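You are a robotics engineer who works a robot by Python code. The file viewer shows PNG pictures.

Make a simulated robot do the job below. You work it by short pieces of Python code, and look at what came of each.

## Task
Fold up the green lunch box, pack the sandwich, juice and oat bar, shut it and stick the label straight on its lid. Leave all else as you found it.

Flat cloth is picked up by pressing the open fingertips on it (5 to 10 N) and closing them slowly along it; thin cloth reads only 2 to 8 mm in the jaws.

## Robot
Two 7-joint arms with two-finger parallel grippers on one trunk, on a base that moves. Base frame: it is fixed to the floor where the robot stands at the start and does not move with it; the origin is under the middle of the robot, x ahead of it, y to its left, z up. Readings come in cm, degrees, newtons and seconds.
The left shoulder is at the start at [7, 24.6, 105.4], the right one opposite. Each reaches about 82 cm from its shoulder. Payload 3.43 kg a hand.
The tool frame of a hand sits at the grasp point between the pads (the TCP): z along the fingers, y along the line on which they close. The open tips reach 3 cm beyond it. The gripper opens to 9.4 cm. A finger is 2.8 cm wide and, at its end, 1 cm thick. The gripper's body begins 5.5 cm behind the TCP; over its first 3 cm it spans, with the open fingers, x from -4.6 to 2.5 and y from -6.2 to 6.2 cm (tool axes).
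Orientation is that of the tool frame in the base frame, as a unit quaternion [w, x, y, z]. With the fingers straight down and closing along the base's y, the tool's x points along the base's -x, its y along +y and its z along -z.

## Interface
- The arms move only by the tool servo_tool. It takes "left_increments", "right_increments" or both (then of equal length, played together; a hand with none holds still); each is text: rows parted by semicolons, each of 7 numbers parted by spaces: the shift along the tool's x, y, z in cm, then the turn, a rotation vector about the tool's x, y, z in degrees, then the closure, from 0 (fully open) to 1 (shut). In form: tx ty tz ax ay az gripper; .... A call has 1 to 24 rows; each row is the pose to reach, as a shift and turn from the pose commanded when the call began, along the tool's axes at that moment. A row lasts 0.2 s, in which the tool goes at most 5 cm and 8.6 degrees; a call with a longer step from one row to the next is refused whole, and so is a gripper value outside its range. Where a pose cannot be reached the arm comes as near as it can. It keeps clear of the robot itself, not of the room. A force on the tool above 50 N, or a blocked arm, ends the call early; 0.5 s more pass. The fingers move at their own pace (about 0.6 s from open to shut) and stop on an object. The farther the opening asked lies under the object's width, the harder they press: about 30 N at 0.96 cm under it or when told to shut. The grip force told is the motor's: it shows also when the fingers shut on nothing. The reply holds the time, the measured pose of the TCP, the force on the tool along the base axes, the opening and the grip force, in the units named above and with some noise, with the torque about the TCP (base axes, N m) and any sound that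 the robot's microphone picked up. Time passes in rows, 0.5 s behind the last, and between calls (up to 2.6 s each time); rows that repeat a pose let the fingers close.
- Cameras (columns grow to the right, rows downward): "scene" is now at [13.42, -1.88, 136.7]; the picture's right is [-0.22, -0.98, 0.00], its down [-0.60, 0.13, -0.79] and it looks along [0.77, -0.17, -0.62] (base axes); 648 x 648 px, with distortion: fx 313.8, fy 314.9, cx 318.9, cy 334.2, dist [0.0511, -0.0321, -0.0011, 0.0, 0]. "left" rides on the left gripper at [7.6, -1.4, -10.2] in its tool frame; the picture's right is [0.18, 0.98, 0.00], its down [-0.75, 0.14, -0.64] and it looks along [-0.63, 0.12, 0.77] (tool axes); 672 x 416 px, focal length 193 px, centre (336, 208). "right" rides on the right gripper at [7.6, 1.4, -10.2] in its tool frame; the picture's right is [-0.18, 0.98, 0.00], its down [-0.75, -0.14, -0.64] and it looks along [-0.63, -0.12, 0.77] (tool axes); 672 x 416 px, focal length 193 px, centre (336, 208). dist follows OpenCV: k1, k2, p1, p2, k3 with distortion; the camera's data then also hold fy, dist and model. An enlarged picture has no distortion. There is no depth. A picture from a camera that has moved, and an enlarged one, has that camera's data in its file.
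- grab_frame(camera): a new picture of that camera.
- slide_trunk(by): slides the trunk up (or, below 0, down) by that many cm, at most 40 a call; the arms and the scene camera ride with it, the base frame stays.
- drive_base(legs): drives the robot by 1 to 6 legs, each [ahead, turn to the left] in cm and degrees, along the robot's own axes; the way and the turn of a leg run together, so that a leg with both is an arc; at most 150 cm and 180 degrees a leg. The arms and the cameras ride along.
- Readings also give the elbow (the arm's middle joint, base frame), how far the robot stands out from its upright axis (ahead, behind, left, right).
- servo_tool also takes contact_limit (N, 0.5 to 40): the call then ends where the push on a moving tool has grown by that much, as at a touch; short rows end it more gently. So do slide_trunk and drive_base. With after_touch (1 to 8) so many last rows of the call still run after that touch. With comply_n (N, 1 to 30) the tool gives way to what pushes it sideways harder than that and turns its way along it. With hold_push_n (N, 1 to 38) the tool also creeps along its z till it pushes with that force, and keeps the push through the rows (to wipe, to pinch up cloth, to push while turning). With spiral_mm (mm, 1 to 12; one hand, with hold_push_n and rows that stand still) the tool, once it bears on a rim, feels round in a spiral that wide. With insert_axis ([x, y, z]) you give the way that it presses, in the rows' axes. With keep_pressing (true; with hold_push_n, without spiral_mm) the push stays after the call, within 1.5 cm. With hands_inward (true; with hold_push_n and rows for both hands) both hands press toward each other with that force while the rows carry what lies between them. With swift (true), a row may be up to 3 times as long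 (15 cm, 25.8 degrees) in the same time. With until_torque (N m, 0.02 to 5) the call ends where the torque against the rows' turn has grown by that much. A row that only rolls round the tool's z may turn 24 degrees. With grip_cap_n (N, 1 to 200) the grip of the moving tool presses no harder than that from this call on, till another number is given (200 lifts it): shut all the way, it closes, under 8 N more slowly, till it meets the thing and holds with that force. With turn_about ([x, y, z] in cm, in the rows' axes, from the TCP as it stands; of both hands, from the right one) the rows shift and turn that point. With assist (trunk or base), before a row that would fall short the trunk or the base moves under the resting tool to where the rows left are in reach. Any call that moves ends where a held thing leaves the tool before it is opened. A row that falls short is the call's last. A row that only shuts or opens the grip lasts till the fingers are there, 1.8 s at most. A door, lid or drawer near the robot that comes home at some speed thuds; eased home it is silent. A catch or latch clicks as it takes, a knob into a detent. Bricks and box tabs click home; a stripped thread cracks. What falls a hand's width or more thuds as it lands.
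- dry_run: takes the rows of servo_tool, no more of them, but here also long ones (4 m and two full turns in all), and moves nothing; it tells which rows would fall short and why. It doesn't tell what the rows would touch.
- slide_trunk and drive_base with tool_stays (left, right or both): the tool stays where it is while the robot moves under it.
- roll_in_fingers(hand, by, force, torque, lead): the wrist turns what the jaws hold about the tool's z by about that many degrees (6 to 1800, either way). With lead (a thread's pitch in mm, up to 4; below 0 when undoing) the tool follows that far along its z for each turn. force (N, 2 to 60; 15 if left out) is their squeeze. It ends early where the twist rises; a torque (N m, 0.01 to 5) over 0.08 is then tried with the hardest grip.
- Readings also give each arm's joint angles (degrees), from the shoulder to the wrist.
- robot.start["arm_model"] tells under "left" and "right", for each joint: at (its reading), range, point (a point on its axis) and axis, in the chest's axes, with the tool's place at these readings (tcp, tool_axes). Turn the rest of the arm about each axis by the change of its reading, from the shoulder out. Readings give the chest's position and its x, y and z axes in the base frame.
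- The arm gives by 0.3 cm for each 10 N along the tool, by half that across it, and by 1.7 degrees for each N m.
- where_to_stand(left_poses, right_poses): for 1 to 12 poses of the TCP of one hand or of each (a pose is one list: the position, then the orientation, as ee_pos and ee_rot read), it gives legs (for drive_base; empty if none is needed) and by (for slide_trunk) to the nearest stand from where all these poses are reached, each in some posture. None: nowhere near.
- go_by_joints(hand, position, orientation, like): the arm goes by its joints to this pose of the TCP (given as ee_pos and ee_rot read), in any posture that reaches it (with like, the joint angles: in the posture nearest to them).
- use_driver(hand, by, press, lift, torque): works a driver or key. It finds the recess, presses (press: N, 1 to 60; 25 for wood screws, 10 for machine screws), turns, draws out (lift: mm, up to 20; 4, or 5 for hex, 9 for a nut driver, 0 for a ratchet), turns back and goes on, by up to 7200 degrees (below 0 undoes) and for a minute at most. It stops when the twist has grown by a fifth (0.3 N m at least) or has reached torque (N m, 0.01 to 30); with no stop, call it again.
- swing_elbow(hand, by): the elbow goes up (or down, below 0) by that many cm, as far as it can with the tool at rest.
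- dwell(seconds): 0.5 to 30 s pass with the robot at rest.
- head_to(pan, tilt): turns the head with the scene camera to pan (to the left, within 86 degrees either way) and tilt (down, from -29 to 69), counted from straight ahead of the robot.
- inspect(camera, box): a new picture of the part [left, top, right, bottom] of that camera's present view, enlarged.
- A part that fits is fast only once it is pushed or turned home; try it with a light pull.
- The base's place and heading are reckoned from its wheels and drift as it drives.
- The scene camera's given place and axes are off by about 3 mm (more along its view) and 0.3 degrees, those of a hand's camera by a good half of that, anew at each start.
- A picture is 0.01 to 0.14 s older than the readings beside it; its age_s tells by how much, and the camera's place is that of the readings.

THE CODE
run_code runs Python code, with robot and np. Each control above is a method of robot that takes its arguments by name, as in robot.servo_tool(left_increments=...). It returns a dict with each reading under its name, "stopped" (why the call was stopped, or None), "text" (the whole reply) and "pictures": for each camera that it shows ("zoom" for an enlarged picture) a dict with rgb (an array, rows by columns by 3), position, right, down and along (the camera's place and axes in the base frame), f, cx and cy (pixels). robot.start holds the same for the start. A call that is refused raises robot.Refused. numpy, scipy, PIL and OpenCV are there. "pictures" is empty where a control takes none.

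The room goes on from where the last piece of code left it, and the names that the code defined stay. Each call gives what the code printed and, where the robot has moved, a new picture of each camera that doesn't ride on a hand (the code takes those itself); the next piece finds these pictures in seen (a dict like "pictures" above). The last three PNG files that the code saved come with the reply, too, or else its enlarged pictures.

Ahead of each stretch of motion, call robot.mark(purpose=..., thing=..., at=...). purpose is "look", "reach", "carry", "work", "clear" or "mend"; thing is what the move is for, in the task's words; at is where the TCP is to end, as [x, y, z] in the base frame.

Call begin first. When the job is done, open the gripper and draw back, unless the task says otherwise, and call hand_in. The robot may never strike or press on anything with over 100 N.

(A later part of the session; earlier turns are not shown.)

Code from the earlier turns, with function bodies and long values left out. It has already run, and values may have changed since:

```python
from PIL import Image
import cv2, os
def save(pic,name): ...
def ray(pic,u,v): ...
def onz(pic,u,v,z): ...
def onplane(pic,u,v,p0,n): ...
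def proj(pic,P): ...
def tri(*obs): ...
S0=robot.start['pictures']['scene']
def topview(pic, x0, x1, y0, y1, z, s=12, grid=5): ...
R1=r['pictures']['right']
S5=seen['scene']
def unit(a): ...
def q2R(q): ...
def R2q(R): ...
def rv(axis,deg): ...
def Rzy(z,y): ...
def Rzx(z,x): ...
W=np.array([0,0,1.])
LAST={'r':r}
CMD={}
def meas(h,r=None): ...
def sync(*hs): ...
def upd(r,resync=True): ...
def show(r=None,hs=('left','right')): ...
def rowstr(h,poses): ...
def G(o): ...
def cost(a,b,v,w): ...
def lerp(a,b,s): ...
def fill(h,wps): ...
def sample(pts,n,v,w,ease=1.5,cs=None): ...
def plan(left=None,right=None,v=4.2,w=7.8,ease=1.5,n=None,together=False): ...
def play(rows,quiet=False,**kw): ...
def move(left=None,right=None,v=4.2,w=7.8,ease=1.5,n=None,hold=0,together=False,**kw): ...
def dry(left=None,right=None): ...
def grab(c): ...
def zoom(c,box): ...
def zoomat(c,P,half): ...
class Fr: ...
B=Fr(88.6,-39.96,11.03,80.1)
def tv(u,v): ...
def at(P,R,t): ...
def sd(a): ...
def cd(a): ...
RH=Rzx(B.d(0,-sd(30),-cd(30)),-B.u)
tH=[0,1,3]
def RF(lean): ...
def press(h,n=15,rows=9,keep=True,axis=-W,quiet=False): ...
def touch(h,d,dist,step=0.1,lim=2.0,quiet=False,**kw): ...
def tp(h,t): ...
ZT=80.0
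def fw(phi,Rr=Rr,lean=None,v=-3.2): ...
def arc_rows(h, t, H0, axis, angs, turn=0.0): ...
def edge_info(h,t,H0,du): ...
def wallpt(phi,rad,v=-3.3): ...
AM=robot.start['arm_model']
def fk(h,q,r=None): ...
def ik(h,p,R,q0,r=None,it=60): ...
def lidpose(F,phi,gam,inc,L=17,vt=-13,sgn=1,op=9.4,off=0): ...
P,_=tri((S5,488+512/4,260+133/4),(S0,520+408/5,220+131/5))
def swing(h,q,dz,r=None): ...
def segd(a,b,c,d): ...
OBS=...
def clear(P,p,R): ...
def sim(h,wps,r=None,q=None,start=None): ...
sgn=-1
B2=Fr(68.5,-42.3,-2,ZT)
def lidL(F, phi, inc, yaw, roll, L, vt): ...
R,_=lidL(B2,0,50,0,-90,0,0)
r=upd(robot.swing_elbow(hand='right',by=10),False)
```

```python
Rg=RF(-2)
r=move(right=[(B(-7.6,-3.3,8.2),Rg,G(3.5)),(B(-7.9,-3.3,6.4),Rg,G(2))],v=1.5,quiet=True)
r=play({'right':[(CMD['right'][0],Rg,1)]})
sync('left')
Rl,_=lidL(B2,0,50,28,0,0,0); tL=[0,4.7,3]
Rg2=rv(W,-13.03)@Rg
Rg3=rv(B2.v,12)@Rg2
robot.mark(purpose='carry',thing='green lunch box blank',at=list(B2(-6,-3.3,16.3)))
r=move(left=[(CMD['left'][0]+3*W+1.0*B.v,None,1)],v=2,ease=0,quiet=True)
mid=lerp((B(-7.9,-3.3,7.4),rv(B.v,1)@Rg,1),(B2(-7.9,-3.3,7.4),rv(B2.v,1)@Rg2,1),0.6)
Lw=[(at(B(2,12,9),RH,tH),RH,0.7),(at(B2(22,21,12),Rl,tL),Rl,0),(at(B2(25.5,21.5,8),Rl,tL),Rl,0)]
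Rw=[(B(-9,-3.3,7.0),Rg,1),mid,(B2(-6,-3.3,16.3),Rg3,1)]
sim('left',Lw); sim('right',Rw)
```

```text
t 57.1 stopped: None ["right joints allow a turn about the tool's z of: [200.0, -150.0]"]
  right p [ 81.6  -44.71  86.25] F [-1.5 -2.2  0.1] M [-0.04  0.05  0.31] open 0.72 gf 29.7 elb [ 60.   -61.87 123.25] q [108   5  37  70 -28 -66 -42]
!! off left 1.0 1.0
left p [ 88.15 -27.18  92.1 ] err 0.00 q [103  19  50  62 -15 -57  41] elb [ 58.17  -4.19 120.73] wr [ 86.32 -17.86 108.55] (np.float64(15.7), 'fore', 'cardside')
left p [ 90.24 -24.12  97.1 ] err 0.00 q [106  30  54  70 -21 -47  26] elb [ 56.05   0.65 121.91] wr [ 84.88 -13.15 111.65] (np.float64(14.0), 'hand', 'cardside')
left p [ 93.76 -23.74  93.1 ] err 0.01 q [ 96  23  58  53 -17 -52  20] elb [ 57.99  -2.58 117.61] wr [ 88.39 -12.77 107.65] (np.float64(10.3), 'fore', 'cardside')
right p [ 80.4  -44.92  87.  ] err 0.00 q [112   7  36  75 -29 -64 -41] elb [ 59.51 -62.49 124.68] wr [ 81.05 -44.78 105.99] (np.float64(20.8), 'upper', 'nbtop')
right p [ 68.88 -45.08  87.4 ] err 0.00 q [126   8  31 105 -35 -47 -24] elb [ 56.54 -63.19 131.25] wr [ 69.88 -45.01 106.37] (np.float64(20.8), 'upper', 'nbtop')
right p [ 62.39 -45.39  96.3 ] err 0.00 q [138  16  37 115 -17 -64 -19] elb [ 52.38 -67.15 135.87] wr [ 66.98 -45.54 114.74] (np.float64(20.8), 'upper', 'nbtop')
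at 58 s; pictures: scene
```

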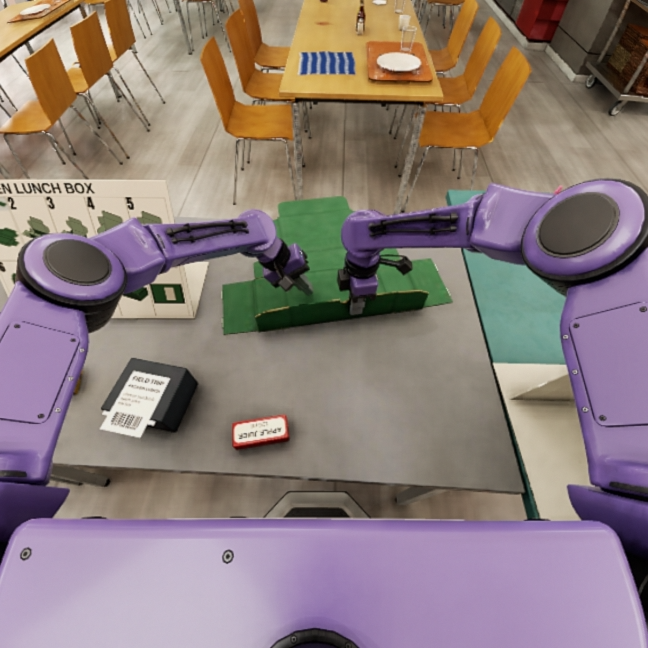

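```python
show(); sync('left')
r=move(left=Lw,right=Rw,together=True,v=3.0,w=6,hold=1)
S7=grab('scene'); L7=grab('left'); save(L7,'a.png'); save(zoomat('scene',B2(15,10,4),110),'b.png')
```

```text
t 58.1 stopped: None ["left joints allow a turn about the tool's z of: [230.0, -160.0]"]
  left p [ 87.97 -32.    85.05] F [-0.3  0.5 -0.5] M [ 0.    0.02 -0.01] open 0.01 gf 23.4 elb [ 59.27  -8.44 116.29] q [ 94  11  50  54 -17 -51  38]
  right p [ 81.78 -44.57  86.25] F [-0.6  0.7  3.5] M [-0.06  0.01  0.03] open 0.71 gf 30.2 elb [ 60.28 -61.93 123.35] q [109   5  37  70 -28 -66 -42]
t 61.9 stopped: None ["left joints allow a turn about the tool's z of: [210.0, -180.0]", "right joints allow a turn about the tool's z of: [140.0, -230.0]"]
  left p [ 93.83 -23.83  92.86] F [ 0.6 -0.3  0.1] M [-0.01 -0.01 -0.01] open 9.42 gf 0.1 elb [ 57.91  -2.24 117.5 ] q [ 96  23  58  54 -17 -52  20]
  right p [ 62.52 -45.47  96.26] F [ 0.3  0.2 -1.4] M [ 0.01 -0.05 -0.01] open 0.71 gf 29.8 elb [ 52.32 -66.85 135.99] q [139  15  36 115 -16 -64 -20]
at 62 s; pictures: scene, a.png, b.png
```

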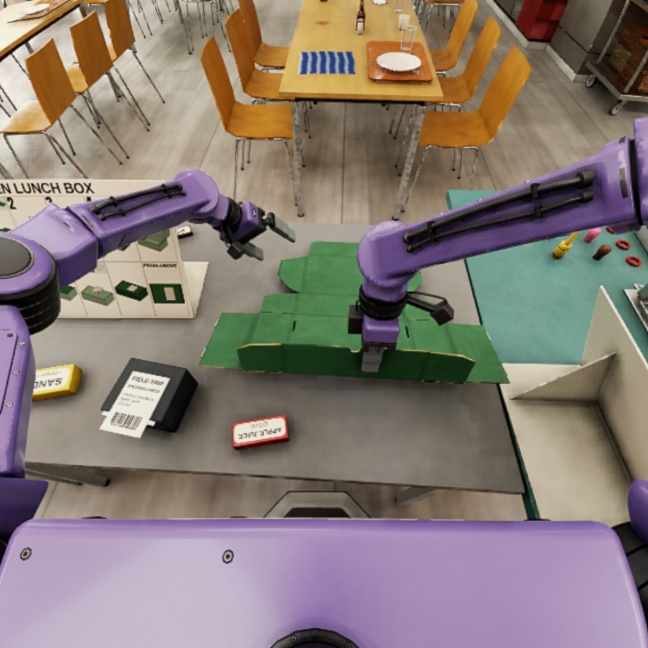

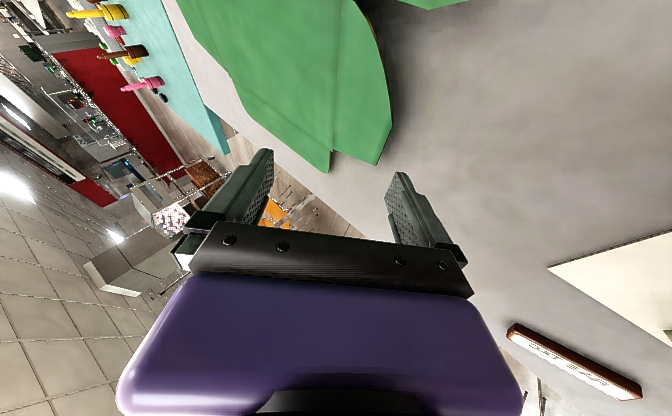

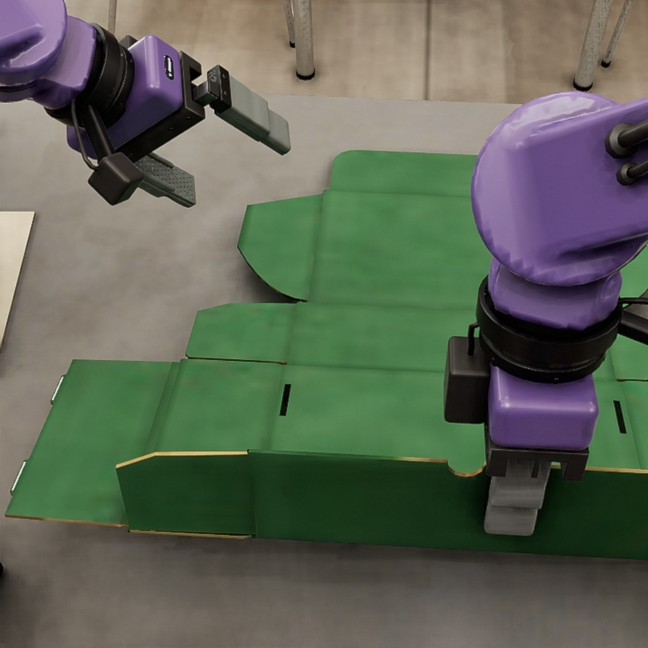

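```python
Z7=zoomat('scene',B2(15,10,4),110)
Lz=zoom('left',[260,60,440,172]); save(Lz,'a.png')
Lo=zoom('left',[490,305,660,410]); save(Lo,'b.png')
for o in [((L7,392,125),(Z7,237,246)),((L7,377,165),(Z7,247,205)),((L7,331,149),(Z7,323,194))]:
    P,e=tri(*o); print(B2.inv(P),e)
Zo=zoom('scene',[150,205,220,275]); save(Zo,'c.png')
```

```text
[23.32 18.26  4.03] [0.2, 0.2]
[28.97 18.26  3.09] [0.03, 0.03]
[31.56 11.48  2.51] [0.11, 0.11]
at 62 s; pictures: a.png, b.png, c.png
```

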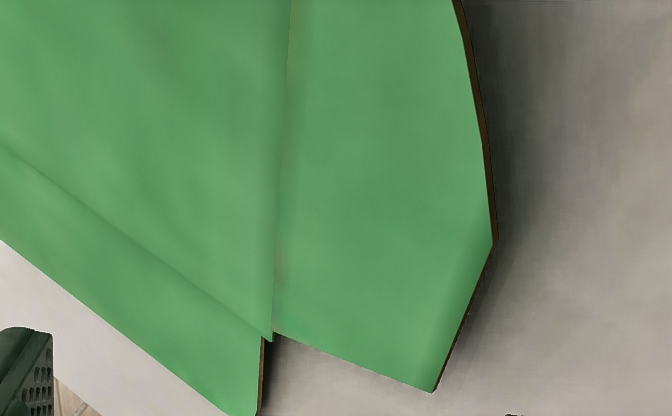

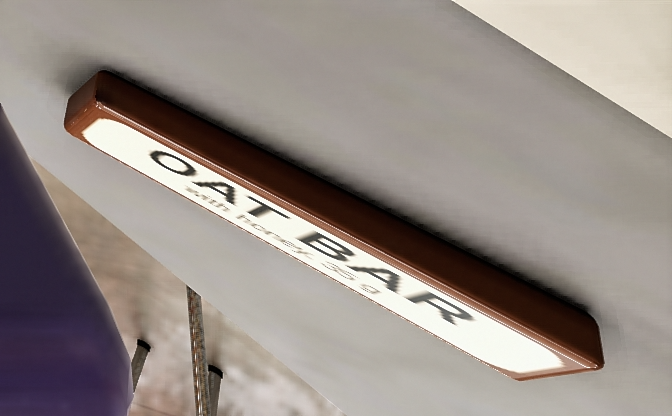

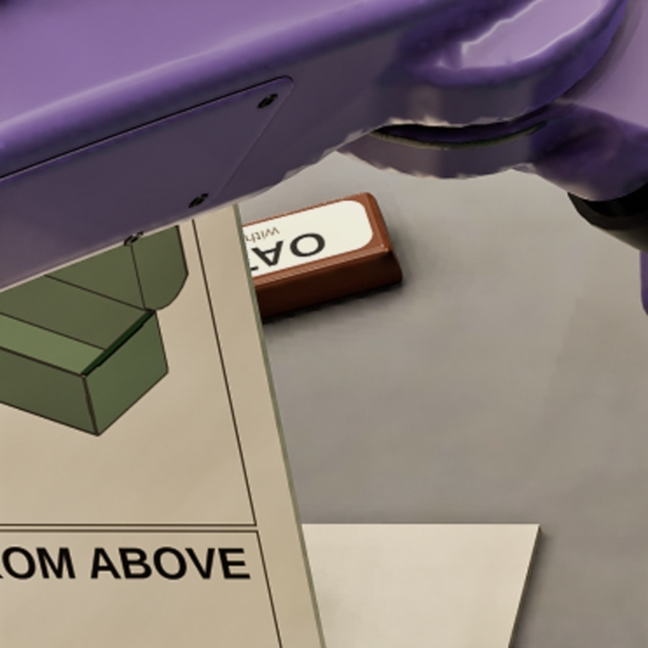

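```python
print('oat top near right',tri((Lo,98,101),(Zo,391,253)),'far right',tri((Lo,64,127),(Zo,371,193)),'bottom near right',tri((Lo,104,70),(Zo,402,282)))
for z in (81.6,82,82.4): print(z,[onz(Lo,*q_,z) for q_ in ((98,101),(64,127),(604,366),(517,381))])
print(onz(Lo,104,70,80),onz(Lo,595,317,80))
Rl,_=lidL(B2,0,45,28,0,0,0)
Lw=[(at(B2(25.5,20.3,3.2),Rl,tL),Rl,0),(at(B2(25.5,19.3,1.45),Rl,tL),Rl,0),(at(B2(25.5,16.7,1.3),Rl,tL),Rl,0)]
sim('left',Lw)
robot.mark(purpose='reach',thing='green lunch box: lid flap',at=list(Lw[-1][0]))
r=move(left=Lw,v=1.8,hold=2)
print(B2.inv(tp('left',tL)))
save(grab('left'),'a.png'); save(zoomat('scene',B2(22,16,3),60),'b.png')
```

```text
oat top near right (array([112.83,   3.52,  79.32]), [0.14, 0.14]) far right (array([115.84,   4.91,  79.25]), [0.15, 0.15]) bottom near right (array([113.15,   3.76,  77.8 ]), [0.11, 0.11])
81.6 [array([109.77,   0.94,  81.6 ]), array([112.36,   2.09,  81.6 ]), array([105.52,  10.06,  81.6 ]), array([108.28,  11.41,  81.6 ])]
82 [array([109.2 ,   0.48,  82.  ]), array([111.72,   1.6 ,  82.  ]), array([105.03,   9.39,  82.  ]), array([107.74,  10.72,  82.  ])]
82.4 [array([108.62,   0.02,  82.4 ]), array([111.09,   1.11,  82.4 ]), array([104.55,   8.73,  82.4 ]), array([107.2 ,  10.03,  82.4 ])]
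[110.34   1.42  80.  ] [106.    10.69  80.  ]
left p [ 93.64 -24.52  88.43] err 0.00 q [ 88  24  63  52 -15 -46  12] elb [ 58.04  -2.47 113.94] wr [ 87.75 -12.44 101.87] (np.float64(8.6), 'fore', 'cardside')
left p [ 93.61 -25.52  86.68] err 0.00 q [ 86  21  63  49 -15 -45  11] elb [ 58.26  -3.47 112.8 ] wr [ 87.71 -13.44 100.12] (np.float64(9.1), 'fore', 'cardside')
left p [ 93.51 -28.11  86.53] err 0.00 q [ 86  19  62  49 -16 -43  12] elb [ 58.67  -4.87 112.78] wr [ 87.62 -16.04  99.97] (np.float64(11.5), 'fore', 'cardside')
t 63.7 stopped: None ["left joints allow a turn about the tool's z of: [200.0, -180.0]"]
  left p [ 93.65 -28.05  86.23] F [-0.3 -0.1  0.7] M [0.02 0.03 0.  ] open 9.42 gf 0.0 elb [ 58.44  -5.01 112.7 ] q [ 86  18  62  48 -14 -43  11]
[25.65 16.77  1.  ]
at 64 s; pictures: scene, a.png, b.png
```

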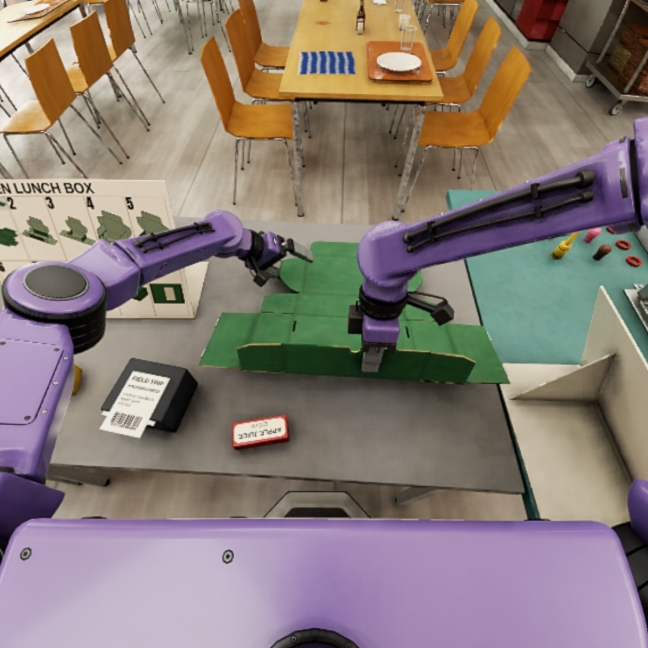

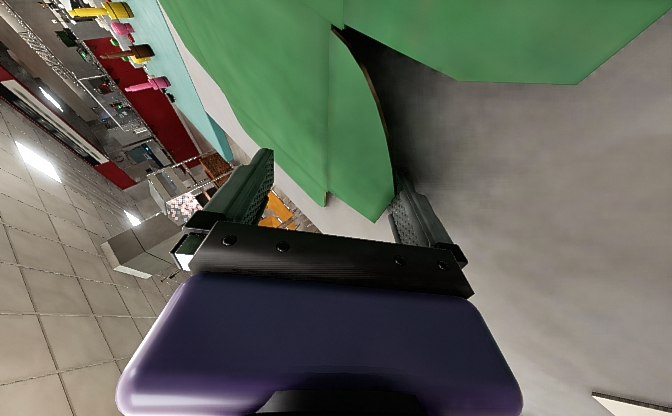

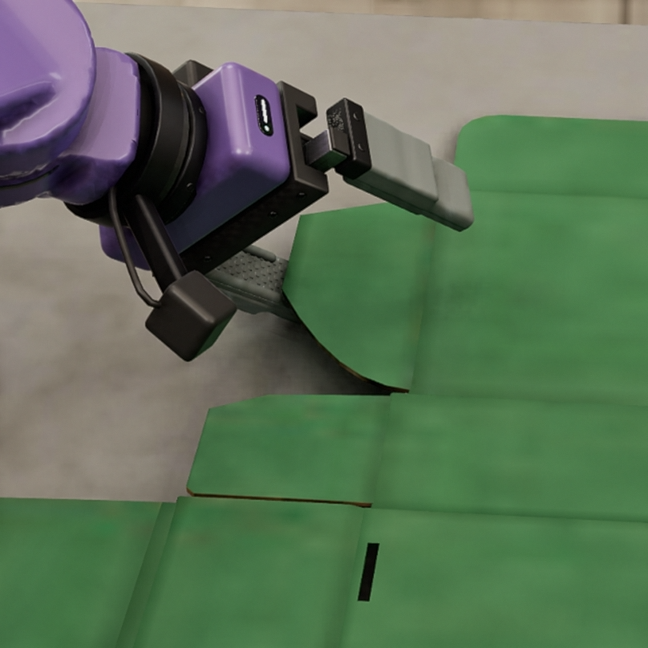

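```python
sync()
robot.mark(purpose='carry',thing='green lunch box blank',at=list(B2(-7.9,-3.3,6.35)))
r=move(right=[(B2(-7.9,-3.3,6.4),Rg2,1)],left=[(CMD['left'][0]+0.8*W-0.5*B2.v,None,0)],v=2,w=4)
robot.mark(purpose='work',thing='green lunch box: hold the floor panel',at=list(B2(-4.7,-3.3,3.4)))
rows=[(B2(-7.9,-3.3,6.4),Rg2,G(4))]+[(B2(a,-3.3,b),Rg2,0) for a,b in [(-7.6,6.0),(-6.9,5.4),(-5.9,4.7),(-5.1,4.1),(-4.8,3.8)]]
r=play({'right':rows},quiet=True)
r=press('right',18,rows=6); show(r,('left',))
print(B2.inv(tp('right',[0,-5.2,3])))
R8=grab('right'); L8=grab('left'); save(R8,'a.png'); save(L8,'b.png')
Z8=zoomat('scene',B2(10,0,0),170); Image.fromarray(topview(Z8,52,112,-78,-6,80.3,s=13)).save('c.png')
```

```text
t 65.8 stopped: None ["left joints allow a turn about the tool's z of: [200.0, -180.0]", "right joints allow a turn about the tool's z of: [100.0, -190.0]"]
  left p [ 93.58 -28.59  87.14] F [-1.3  0.8 -1.3] M [0.04 0.04 0.  ] open 9.42 gf 0.1 elb [ 58.79  -5.2  113.34] q [ 87  18  61  49 -14 -43  13]
  right p [ 60.63 -45.19  86.51] F [ 0.6 -1.9 -0.5] M [ 0.1  -0.08 -0.61] open 0.72 gf 29.9 elb [ 53.9  -59.98 135.22] q [135   0  28 123 -40 -29 -12]
t 69.1 stopped: None ["right joints allow a turn about the tool's z of: [100.0, -180.0]"]
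  right p [ 63.46 -45.25  83.3 ] F [-2.7 -1.9 15.3] M [-0.12 -0.73 -0.03] open 9.32 gf 0.0 elb [ 55.83 -58.43 131.89] q [128  -2  26 115 -42 -28 -15]
t 69.1 stopped: None ["right joints allow a turn about the tool's z of: [100.0, -180.0]"]
  left p [ 93.44 -28.71  87.47] F [ 0.5  1.4 -1.4] M [ 0.04 -0.07 -0.04] open 9.42 gf 0.0 elb [ 58.88  -5.31 113.44] q [ 87  18  61  49 -14 -43  12]
[ 0.23 -3.12  0.24]
at 69 s; pictures: scene, a.png, b.png, c.png
```

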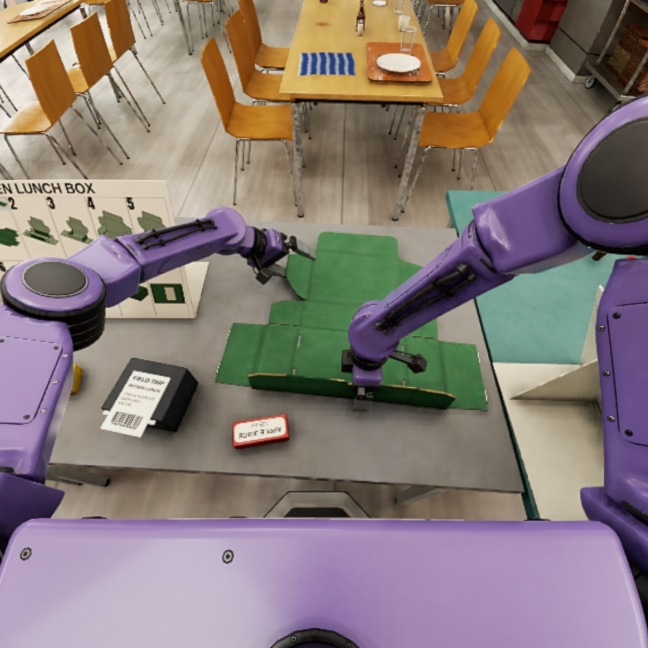

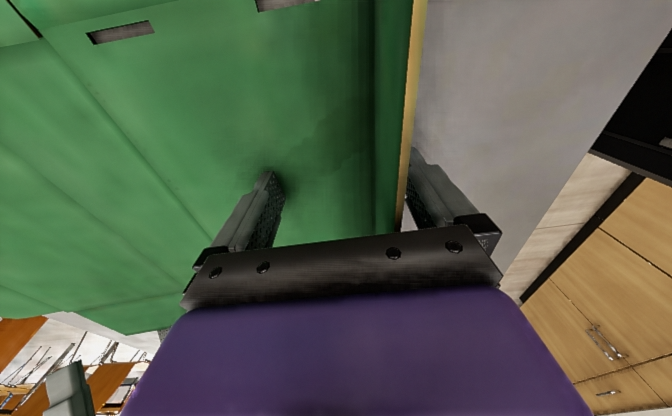

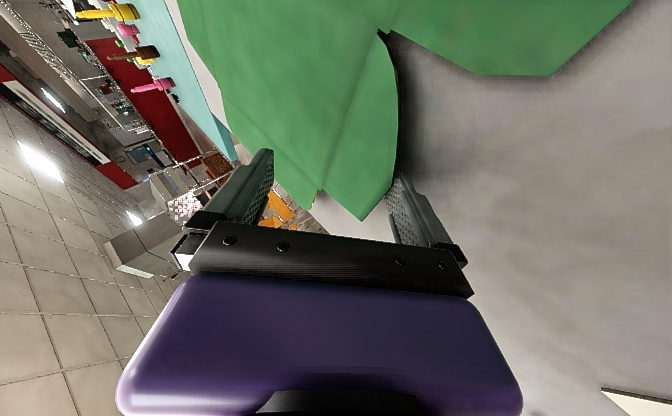

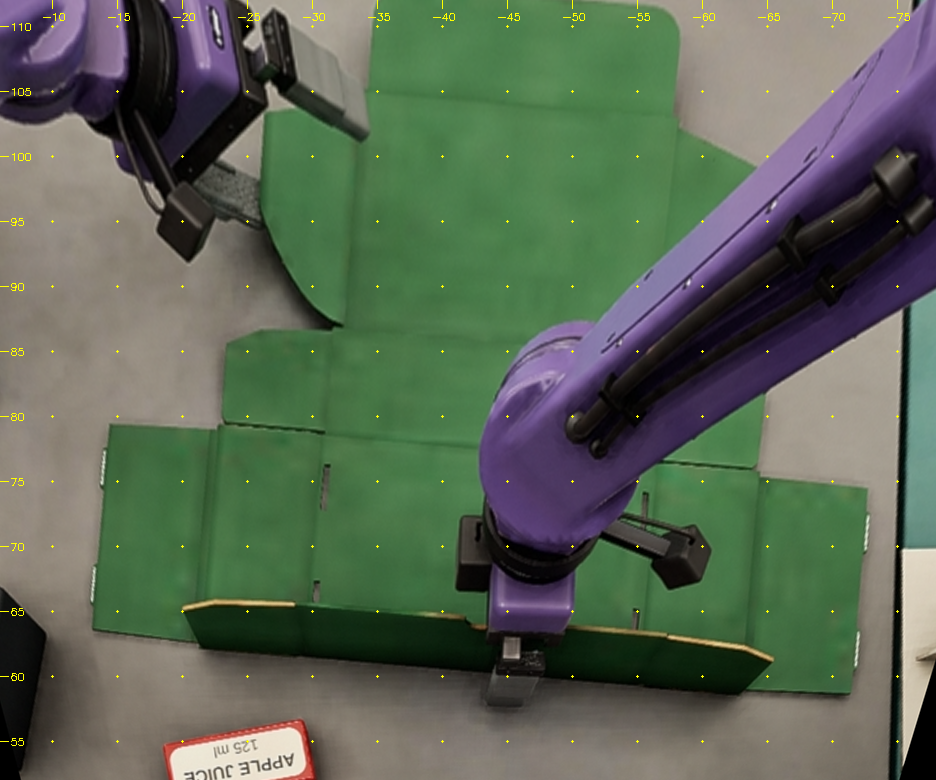

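```python
def T4(R=np.eye(3),t=(0,0,0)): M=np.eye(4); M[:3,:3]=R; M[:3,3]=t; return M
def hinge(pt,ax,deg): R=rv(ax,deg); pt=np.array(pt,float); return T4(R,pt-R@pt)
def boxpanels(F,**a):
    g=lambda k:a.get(k,0); out={}
    M0=T4(np.stack([F.u,F.v,W],1),F.o+0.15*W)
    def add(n,M,poly): P=np.array([[x,y,0,1] for x,y in poly]); out[n]=(P@M.T)[:,:3]
    add('base',M0,[(-8.5,-12.85),(8.5,-12.85),(8.5,12.85),(-8.5,12.85)])
    for s,n in ((-1,'F'),(1,'B')):
        M=M0@hinge((8.5*s,0,0),(0,-s,0),g(n)); add(n,M,[(8.5*s,-12.6),(16.4*s,-12.6),(16.4*s,12.6),(8.5*s,12.6)])
        for t,m in ((1,'L'),(-1,'R')):
            add('e'+n+m,M@hinge((0,12.6*t,0),(t,0,0),g('e'+n+m)),[(9.0*s,12.6*t),(16.2*s,12.6*t),(16.2*s,18*t),(14.6*s,20.55*t),(9.0*s,20.55*t)])
        if s==1: MB=M
    ML=MB@hinge((16.4,0,0),(0,-1,0),g('lid')); add('lid',ML,[(16.4,-11.85),(32.7,-11.85),(32.7,11.85),(16.4,11.85)])
    add('tuck',ML@hinge((32.7,0,0),(0,-1,0),g('tuck')),[(32.7,-11.3),(38,-11.3),(39.4,-10.6),(39.9,-9),(39.9,9),(39.4,10.6),(38,11.3),(32.7,11.3)])
    for t,m in ((1,'L'),(-1,'R')):
        add('f'+m,ML@hinge((0,11.85*t,0),(t,0,0),g('f'+m)),[(16.6,11.85*t),(17.2,14*t),(19.5,16.6*t),(23.2,18.7*t),(29.6,18.7*t),(32.1,11.85*t)])
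        M=M0@hinge((0,12.85*t,0),(t,0,0),g('w'+m)); add('w'+m,M,[(-8.55,12.85*t),(8.55,12.85*t),(8.55,20.8*t),(-8.55,20.8*t)])
        M=M@hinge((0,20.8*t,0),(t,0,0),g('i'+m)/2); add('r'+m,M,[(-8.3,20.8*t),(8.3,20.8*t),(8.3,21.5*t),(-8.3,21.5*t)])
        M=M@hinge((0,21.5*t,0),(t,0,0),g('i'+m)/2); add('i'+m,M,[(-7.9,21.5*t),(7.9,21.5*t),(7.9,29.05*t),(-7.9,29.05*t)])
    return out
def overlay(pic,panels,name,col=(255,0,255),extra=()):
    im=np.ascontiguousarray(np.asarray(pic['rgb']).astype(np.uint8))
    for n,P in panels.items():
        for a_,b_ in zip(P,np.roll(P,-1,0)):
            Q=a_+(b_-a_)*np.linspace(0,1,12)[:,None]; ok=(Q-pic['position'])@pic['along']>1
            if ok.sum()>1:
                uv=proj(pic,Q[ok])
                if np.abs(uv).max()<1e4: cv2.polylines(im,[np.round(uv*16).astype(np.int32)],False,col,1,cv2.LINE_AA,4)
    for P in extra: cv2.circle(im,tuple(int(x) for x in proj(pic,P)),3,(255,255,0),-1)
    Image.fromarray(im).save(name)
def polypts(P,d=0.4):
    n=unit(np.cross(P[1]-P[0],P[2]-P[1])); e1=unit(P[1]-P[0]); e2=np.cross(n,e1)
    q=np.stack([(P-P[0])@e1,(P-P[0])@e2],1); X,Y=np.meshgrid(np.arange(q[:,0].min(),q[:,0].max(),d),np.arange(q[:,1].min(),q[:,1].max(),d))
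    g_=np.stack([X.ravel(),Y.ravel()],1); ok=np.ones(len(g_),bool)
    for a_,b_ in zip(q,np.roll(q,-1,0)): ok&=((b_-a_)[0]*(g_-a_)[:,1]-(b_-a_)[1]*(g_-a_)[:,0])>=-1e-6
    ed=[a_+(b_-a_)*np.linspace(0,1,int(np.linalg.norm(b_-a_)/0.2)+2)[:,None] for a_,b_ in zip(P,np.roll(P,-1,0))]
    return np.concatenate([P[0]+g_[ok,:1]*e1+g_[ok,1:]*e2]+ed)
def handboxes(h,g):
    o=(1-g)*4.7; cy=-1.4 if h=='left' else 1.4
    return {'f+':([-1.4,o,-0.5],[1.4,o+1.05,3]),'f-':([-1.4,-o-1.05,-0.5],[1.4,-o,3]),'k+':([-1.5,o,-5.5],[1.5,o+1.6,-0.5]),'k-':([-1.5,-o-1.6,-5.5],[1.5,-o,-0.5]),
      'body':([-2.6,-6.2,-12],[2.6,6.2,-5.5]),'lump':([-4.8,-4,-12],[-2.5,4,-6.5]),'wrist':([-4.6,-4.6,-24],[4.6,4.6,-12]),'cam':([5.8,cy-2.2,-13.5],[10.8,cy+2.2,-9])}
def sdbox(Q,lo,hi):
    lo=np.array(lo);hi=np.array(hi); d=np.abs(Q-(lo+hi)/2)-(hi-lo)/2
    return np.linalg.norm(np.maximum(d,0),axis=1)+np.minimum(d.max(1),0)
def hdist(h,pose,panels,thr=1.5,skip=()):
    p,R,g=pose; out=[]
    for n,P in panels.items():
        if n in skip: continue
        Q=(polypts(P)-p)@R
        for m,(lo,hi) in handboxes(h,g).items():
            d=sdbox(Q,lo,hi).min()
            if d<thr: out.append((round(float(d),2),m,n))
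    for m,(lo,hi) in handboxes(h,g).items():
        C=np.array([[x,y,z] for x in (lo[0],hi[0]) for y in (lo[1],hi[1]) for z in (lo[2],hi[2])])@R.T+p
        if C[:,2].min()-ZT<thr: out.append((round(float(C[:,2].min()-ZT),2),m,'table'))
    return sorted(out)
B3=Fr(69.0,-42.9,-4.8,ZT)
pn=boxpanels(B3,F=92,B=9,fL=8)
overlay(Z8,pn,'a.png'); overlay(L8,pn,'b.png',extra=[tp('left',tL)])
print(B3.inv(tp('left',tL)),hdist('left',(*meas('left'),0),pn))
save(zoom('left',[320,110,460,240]),'c.png')
```

```text
Traceback (most recent call last):
  File "code40", line 59, in <module>
    pn=boxpanels(B3,F=92,B=9,fL=8)
TypeError: boxpanels() got multiple values for argument 'F'
at 69 s; pictures: none, as the robot has not moved
```

```python
_bp=boxpanels
def boxpanels(Fm,/,**a):
    g=lambda k:a.get(k,0); out={}
    M0=T4(np.stack([Fm.u,Fm.v,W],1),Fm.o+0.15*W)
    def add(n,M,poly): P=np.array([[x,y,0,1] for x,y in poly]); out[n]=(P@M.T)[:,:3]
    add('base',M0,[(-8.5,-12.85),(8.5,-12.85),(8.5,12.85),(-8.5,12.85)])
    for s,n in ((-1,'F'),(1,'B')):
        M=M0@hinge((8.5*s,0,0),(0,-s,0),g(n)); add(n,M,[(8.5*s,-12.6),(16.4*s,-12.6),(16.4*s,12.6),(8.5*s,12.6)])
        for t,m in ((1,'L'),(-1,'R')):
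            add('e'+n+m,M@hinge((0,12.6*t,0),(t,0,0),g('e'+n+m)),[(9.0*s,12.6*t),(16.2*s,12.6*t),(16.2*s,18*t),(14.6*s,20.55*t),(9.0*s,20.55*t)])
        if s==1: MB=M
    ML=MB@hinge((16.4,0,0),(0,-1,0),g('lid')); add('lid',ML,[(16.4,-11.85),(32.7,-11.85),(32.7,11.85),(16.4,11.85)])
    add('tuck',ML@hinge((32.7,0,0),(0,-1,0),g('tuck')),[(32.7,-11.3),(38,-11.3),(39.4,-10.6),(39.9,-9),(39.9,9),(39.4,10.6),(38,11.3),(32.7,11.3)])
    for t,m in ((1,'L'),(-1,'R')):
        add('f'+m,ML@hinge((0,11.85*t,0),(t,0,0),g('f'+m)),[(16.6,11.85*t),(17.2,14*t),(19.5,16.6*t),(23.2,18.7*t),(29.6,18.7*t),(32.1,11.85*t)])
        M=M0@hinge((0,12.85*t,0),(t,0,0),g('w'+m)); add('w'+m,M,[(-8.55,12.85*t),(8.55,12.85*t),(8.55,20.8*t),(-8.55,20.8*t)])
        M=M@hinge((0,20.8*t,0),(t,0,0),g('i'+m)/2); add('r'+m,M,[(-8.3,20.8*t),(8.3,20.8*t),(8.3,21.5*t),(-8.3,21.5*t)])
        M=M@hinge((0,21.5*t,0),(t,0,0),g('i'+m)/2); add('i'+m,M,[(-7.9,21.5*t),(7.9,21.5*t),(7.9,29.05*t),(-7.9,29.05*t)])
    return out
pn=boxpanels(B3,F=92,B=9,fL=0)
overlay(Z8,pn,'a.png'); overlay(L8,pn,'b.png',extra=[tp('left',tL)])
print(B3.inv(tp('left',tL)),hdist('left',(*meas('left'),0),pn))
save(zoom('left',[320,110,460,240]),'c.png')
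```

```text
[24.12 17.87  2.24] [(-0.52, 'f+', 'fL'), (1.19, 'f+', 'table')]
at 69 s; pictures: a.png, b.png, c.png
```

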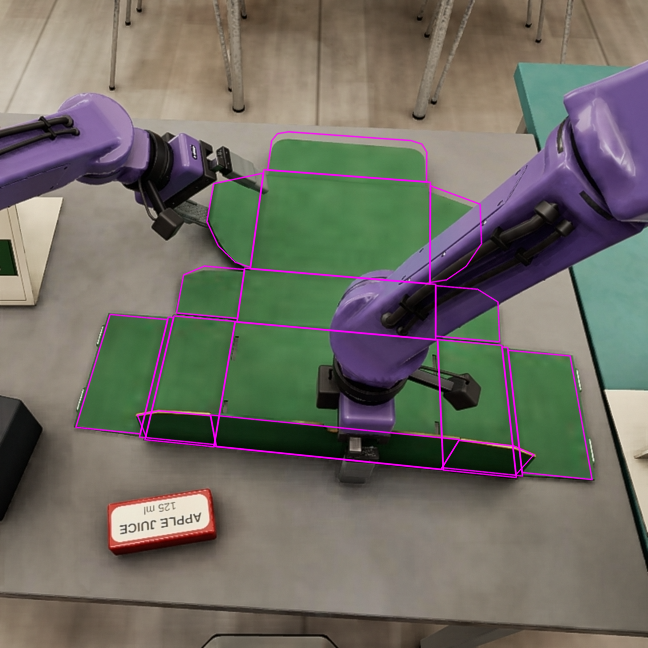

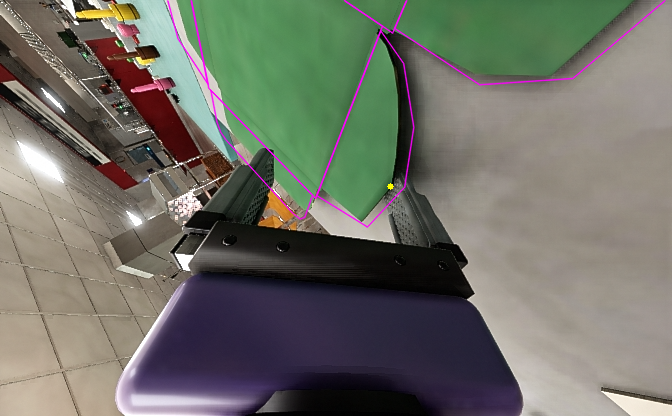

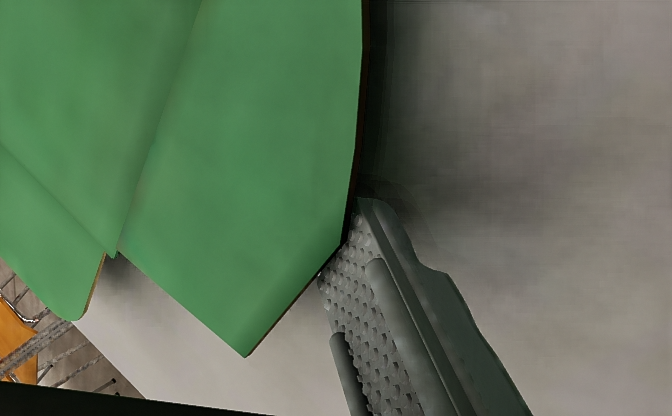

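```python
def lidc(Fm,phi,L,v,n): return Fm(8.5,v,0.15)+Fm.d(cd(phi),0,sd(phi))*L+Fm.d(-sd(phi),0,cd(phi))*n
def lidinv(Fm,phi,P): q=Fm.inv(P)-[8.5,0,0.15]; return np.array([q[0]*cd(phi)+q[2]*sd(phi),q[1],-q[0]*sd(phi)+q[2]*cd(phi)])
def RL(Fm,phi,inc,yaw):
    z=-cd(inc)*(cd(yaw)*Fm.v-sd(yaw)*Fm.u)-sd(inc)*W; ph=min(phi,90); rad=Fm.d(cd(ph),0,sd(ph)); n=Fm.d(-sd(ph),0,cd(ph))
    y=np.cross(z,rad); y=y*(-np.sign(y@n)); return Rzy(z,y)
Lz=zoom('left',[320,110,460,240])
Pc,e=tri((Lz,343,245),(Z8,207,218)); print(B3.inv(Pc),e)
sync('left'); p,R=CMD['left']
o,d=ray(Lz,344,246); Pc2=onplane(Lz,344,246,p+R@np.array([0,4.6,0]),R[:,1]); ct=R.T@(Pc2-p); print(B3.inv(Pc2),ct)
ct=np.array([np.clip(ct[0],-1,1),4.7,ct[2]])
keys=[]
for phi,dl,yaw in [(12,20,26),(18,28,22),(26,30,16),(34,30,10),(42,30,4),(50,30,0)]:
    R_=RL(B3,phi,45,yaw); c=lidc(B3,phi,14.8,11.85+6.85*cd(dl),6.85*sd(dl)-0.25); keys.append(((at(c,R_,ct),R_,0),phi,dl))
a0=lidinv(B3,50,keys[-1][0][0]+keys[-1][0][1]@np.array(tL)); print(a0)
for phi,s in [(58,.2),(66,.5),(74,.8),(82,1),(88,1)]:
    R_=RL(B3,phi,45,0); a=a0+(np.array([15.8,13.8,-0.1])-a0)*s; keys.append(((at(lidc(B3,phi,*a),R_,tL),R_,0),phi,30-24*s))
for k,phi,dl in keys: print(phi,lidinv(B3,phi,k[0]+k[1]@np.array(tL)),hdist('left',k,boxpanels(B3,F=92,B=phi,fL=dl)), hdist('right',(*meas('right'),0),boxpanels(B3,B=phi,lid=15),thr=3,skip=('base','F')))
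q_=sim('left',[k for k,_,_ in keys])
```

```text
[21.78 18.24  4.42] [0.01, 0.01]
[23.67 18.06  2.62] [0.27 4.6  2.45]
[14.73 17.28  2.85]
12 [15.15 17.97  1.71] [(0.16, 'f+', 'fL')] [(0.23, 'f-', 'table'), (0.35, 'f+', 'table')]
18 [15.08 17.55  2.56] [(0.16, 'f+', 'fL')] [(0.23, 'f-', 'table'), (0.35, 'f+', 'table')]
26 [14.99 17.39  2.76] [(0.17, 'f+', 'fL')] [(0.23, 'f-', 'table'), (0.35, 'f+', 'table')]
34 [14.89 17.35  2.76] [(0.18, 'f+', 'fL')] [(0.23, 'f-', 'table'), (0.35, 'f+', 'table')]
42 [14.8  17.31  2.8 ] [(0.2, 'f+', 'fL')] [(0.23, 'f-', 'table'), (0.35, 'f+', 'table')]
50 [14.73 17.28  2.85] [(0.21, 'f+', 'fL'), (1.41, 'k+', 'fL')] [(0.23, 'f-', 'table'), (0.35, 'f+', 'table')]
58 [14.94 16.58  2.26] [(-0.11, 'f+', 'fL'), (0.3, 'k+', 'fL')] [(0.23, 'f-', 'table'), (0.35, 'f+', 'table')]
66 [15.26 15.54  1.37] [(-0.38, 'f+', 'fL'), (-0.38, 'k+', 'fL')] [(0.23, 'f-', 'table'), (0.35, 'f+', 'table')]
74 [15.59 14.5   0.49] [(-0.32, 'k+', 'fL'), (-0.21, 'f+', 'fL')] [(0.23, 'f-', 'table'), (0.35, 'f+', 'table')]
82 [15.8 13.8 -0.1] [(0.14, 'k+', 'fL'), (0.2, 'f+', 'fL'), (1.01, 'f+', 'lid'), (1.27, 'body', 'fL')] [(0.23, 'f-', 'table'), (0.35, 'f+', 'table')]
88 [15.8 13.8 -0.1] [(0.26, 'f+', 'fL'), (0.41, 'k+', 'fL'), (0.97, 'f+', 'lid'), (1.3, 'body', 'fL')] [(0.23, 'f-', 'table'), (0.35, 'f+', 'table')]
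left p [ 91.69 -28.47  90.05] err 0.00 q [ 91  22  62  56 -16 -46   7] elb [ 58.1   -3.13 115.23] wr [ 86.83 -15.94 103.49] (np.float64(12.2), 'fore', 'cardside')
left p [ 90.57 -28.69  92.3 ] err 0.00 q [ 93  24  63  59 -16 -50   6] elb [ 57.82  -2.27 116.46] wr [ 86.6  -15.85 105.73] (np.float64(13.1), 'fore', 'cardside')
left p [ 89.04 -28.52  94.22] err 0.00 q [ 95  26  65  61 -15 -56   4] elb [ 57.45  -1.35 117.24] wr [ 86.43 -15.34 107.65] (np.float64(13.2), 'fore', 'cardside')
left p [ 87.32 -28.17  95.73] err 0.00 q [ 96  28  66  64 -14 -62   0] elb [ 57.02  -0.38 117.79] wr [ 86.1  -14.78 109.16] (np.float64(13.5), 'fore', 'cardside')
left p [ 85.34 -27.71  96.99] err 0.00 q [ 97  30  68  67 -13 -68  -4] elb [ 56.49   0.68 118.23] wr [ 85.53 -14.27 110.43] (np.float64(13.9), 'fore', 'cardside')
left p [ 83.12 -27.17  97.93] err 0.02 q [ 98  34  69  72 -14 -70  -9] elb [ 55.63   2.24 118.62] wr [ 84.24 -13.77 111.36] (np.float64(14.6), 'fore', 'cardside')
left p [ 81.32 -27.38  98.34] err 0.00 q [ 98  37  70  78 -17 -68 -15] elb [ 54.75   3.65 118.8 ] wr [ 82.45 -13.99 111.77] (np.float64(15.9), 'fore', 'cardside')
left p [ 79.77 -27.86  98.55] err 0.02 q [ 98  39  72  83 -20 -66 -22] elb [ 54.1    4.62 118.71] wr [ 80.9  -14.47 111.99] (np.float64(17.5), 'cam', 'cardside')
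left p [ 78.23 -28.25  98.64] err 0.02 q [ 97  42  73  88 -24 -64 -30] elb [ 53.45   5.54 118.45] wr [ 79.36 -14.86 112.09] (np.float64(17.7), 'cam', 'cardside')
left p [ 76.44 -28.2   98.55] err 0.00 q [ 96  45  75  93 -27 -63 -38] elb [ 52.53   6.72 118.02] wr [ 77.58 -14.81 111.98] (np.float64(17.7), 'cam', 'cardside')
left p [ 74.76 -27.57  98.22] err 0.02 q [ 95  48  76  98 -30 -62 -45] elb [ 51.4    8.01 117.56] wr [ 75.89 -14.19 111.67] (np.float64(17.6), 'cam', 'cardside')
at 69 s; pictures: 145_zoom.png
```

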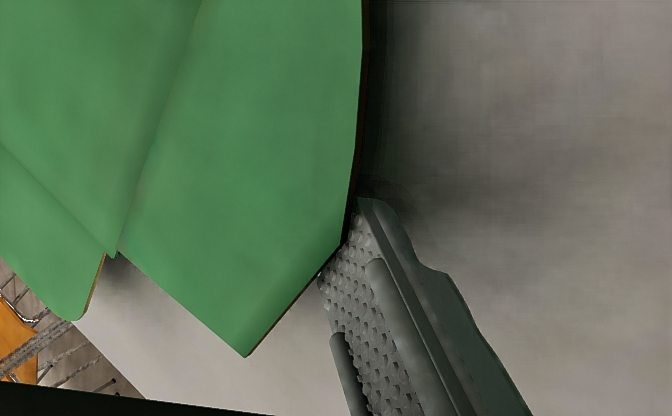

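```python
keys=[]
for phi,dl,yaw in [(8,18,27),(12,25,25),(18,30,22),(26,32,16),(34,32,10),(42,32,4),(50,32,0)]:
    R_=RL(B3,phi,45,yaw); c=lidc(B3,phi,15.2,18.06-6.85*(cd(10)-cd(dl)),6.85*sd(dl)-0.25); keys.append((at(c,R_,ct),R_,0))
robot.mark(purpose='work',thing='green lunch box: fold up the back wall with the lid',at=list(keys[-1][0]))
r=move(left=keys,v=1.8,w=5,hold=3); show(r,('right',))
L9=grab('left'); Z9=zoomat('scene',B3(12,0,6),150)
pn=boxpanels(B3,F=92,B=50,fL=32); overlay(Z9,pn,'a.png'); overlay(L9,pn,'b.png'); save(zoom('left',[320,110,460,240]),'c.png')
```

```text
t 72.9 stopped: None ["left joints allow a turn about the tool's z of: [190.0, -210.0]"]
  left p [ 83.37 -27.86  98.24] F [ 0.3  0.4 -0.2] M [ 0.   -0.01 -0.02] open 9.42 gf 0.0 elb [ 56.12   1.93 118.59] q [ 97  33  71  71 -15 -71  -7]
t 72.9 stopped: None ["left joints allow a turn about the tool's z of: [190.0, -210.0]"]
  right p [ 63.47 -45.25  83.28] F [-4.3 -1.3 17.2] M [-0.07 -0.8  -0.07] open 9.29 gf 0.1 elb [ 55.9  -58.33 132.27] q [129  -2  25 116 -42 -28 -14]
at 73 s; pictures: scene, a.png, b.png, c.png
```

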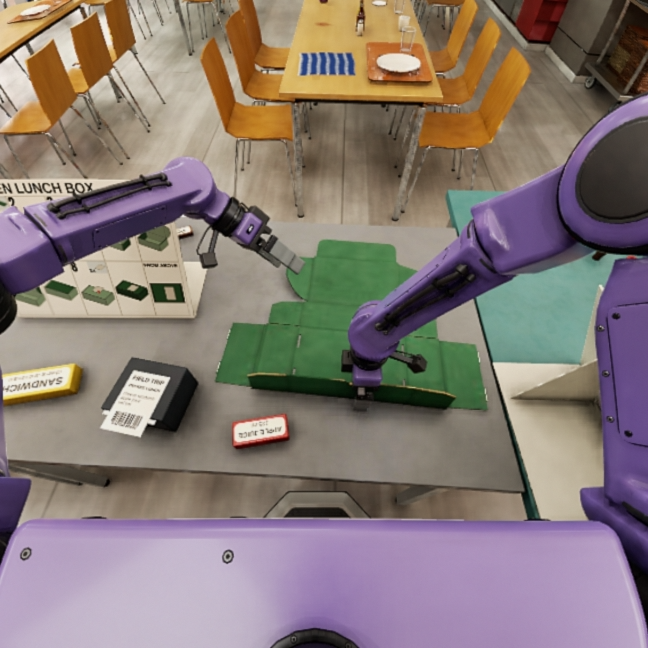

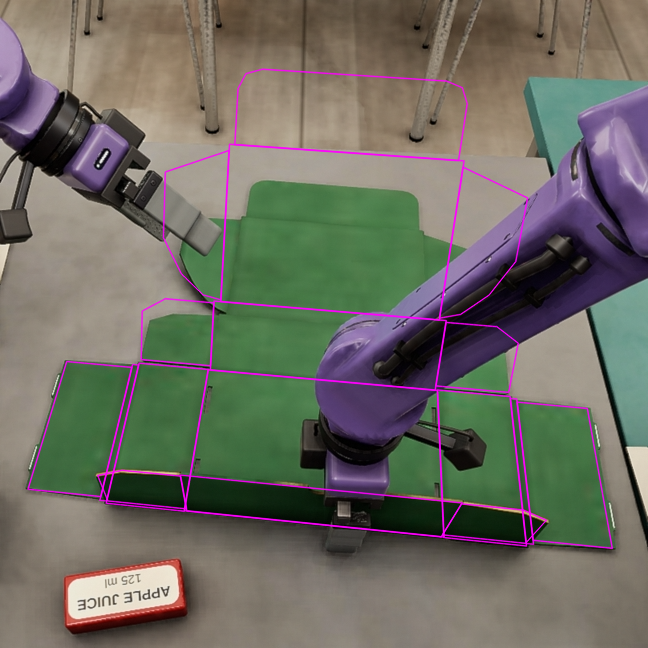

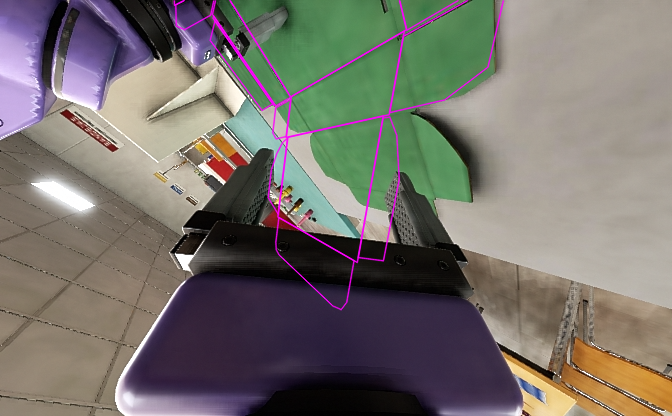

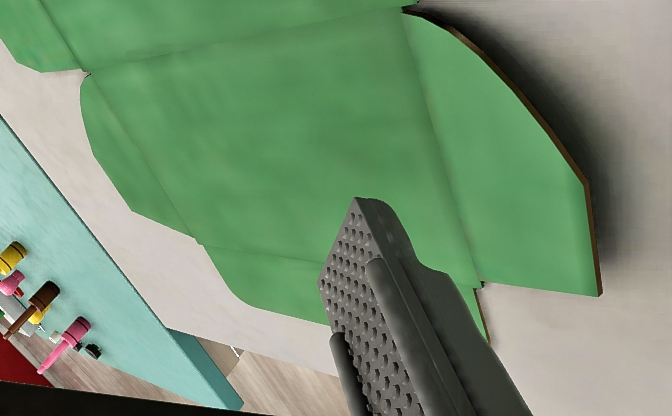

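```python
Lz=zoom('left',[320,110,460,240]); Zs=zoomat('scene',B3(22,15,1),35); save(Zs,'a.png')
Lz2=zoom('left',[380,0,560,130]); save(Lz2,'b.png')
for dl in (0,10,20,30):
    P=boxpanels(B3,B=0,fL=dl)['fL']; print(dl,proj(Lz,P[[0,3,4,5]]).ravel(),proj(Zs,P[[0,3,4,5]]).ravel())
```

```text
0 [423.95   2.13 646.65 137.27 654.1  262.63 497.64 280.15] [417.14 500.19 214.49 304.18 248.66 147.13 480.54 105.9 ]
10 [423.95   2.13 631.12 158.18 640.82 282.09 497.64 280.15] [417.14 500.19 214.32 276.73 248.89 118.92 480.54 105.9 ]
20 [423.95   2.13 608.79 178.89 621.67 300.55 497.64 280.15] [417.14 500.19 221.31 250.05 256.    91.48 480.54 105.9 ]
30 [423.95   2.13 580.71 198.27 597.52 317.04 497.64 280.15] [417.14 500.19 235.49 225.03 270.01  65.71 480.54 105.9 ]
at 73 s; pictures: a.png, b.png
```

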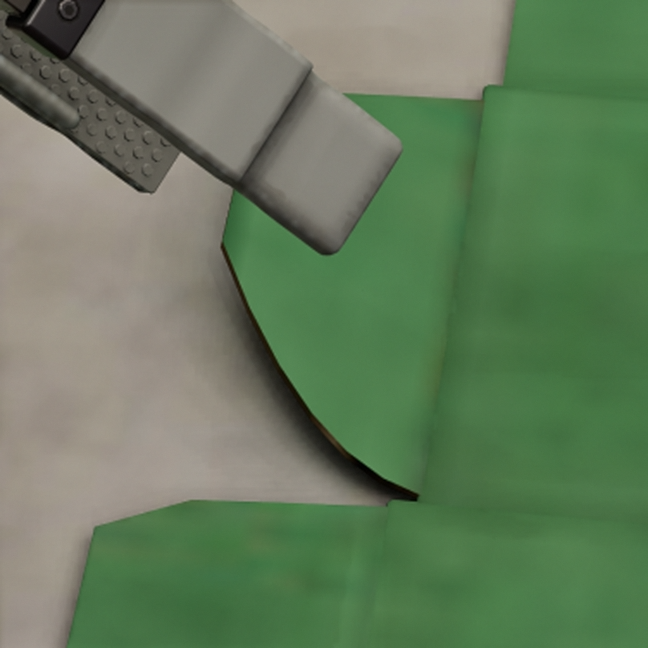

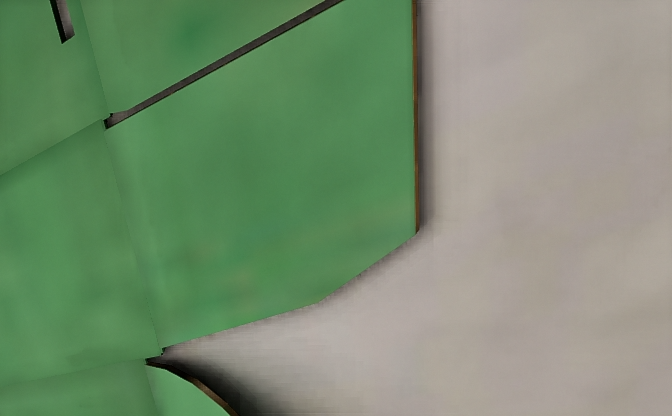

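```python
for o in [((Lz,584,182),(Zs,223,243)),((Lz,402,8),(Zs,417,495)),((Lz,483,283),(Zs,483,99)),((Lz2,415,233),(Zs,95,527))]:
    P,e=tri(*o); print(B3.inv(P),e)
for z in (80.3,):
    print([B3.inv(onz(Lz,*q_,z)) for q_ in ((402,8),(483,283))],[B3.inv(onz(Zs,*q_,z)) for q_ in ((417,495),(483,99),(95,527))],B3.inv(onz(Lz2,415,233,z)),B3.inv(onz(Lz2,104,121,z)))
```

```text
[22.38 18.    3.68] [0.01, 0.01]
[16.05 11.71  1.25] [0.1, 0.1]
[31.36 11.67  1.15] [0.02, 0.02]
[13.92 20.18  1.59] [0.27, 0.27]
[array([16.58, 11.  ,  0.3 ]), array([32.32, 11.11,  0.3 ])] [array([16.67, 11.86,  0.3 ]), array([32.26, 11.79,  0.3 ]), array([14.6 , 20.63,  0.3 ])] [14.64 19.64  0.3 ] [ 8.76 11.88  0.3 ]
at 73 s; pictures: none, as the robot has not moved
```

```python
def fingerwire(h,r=None):
    r=r or LAST['r']; p,R=meas(h,r); o=r[h+'_opening']/2; out={}
    for s in (1,-1):
        for n_,y in (('i',o),('o',o+1.0)):
            out[n_+str(s)]=np.array([p+R@np.array([x,s*y,z]) for x,z in ((-1.4,3),(1.4,3),(1.4,0),(-1.4,0))])
    return out
Za=zoomat('scene',meas('left')[0]+meas('left')[1][:,2]*1,35); overlay(Za,fingerwire('left'),'a.png')
Zb=zoomat('scene',tp('right',[0,5.2,1]),35); overlay(Zb,fingerwire('right'),'b.png')
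Lw_=zoom('left',[230,120,450,256]); overlay(Lw_,fingerwire('left'),'c.png')
print(LAST['r']['left_ee_pos'],Lw_['position'],meas('left')[1].T@(Lw_['position']-meas('left')[0]))
```

```text
[83.37, -27.86, 98.24] [ 77.42 -17.38 102.8 ] [  7.68  -1.38 -10.25]
at 73 s; pictures: a.png, b.png, c.png
```

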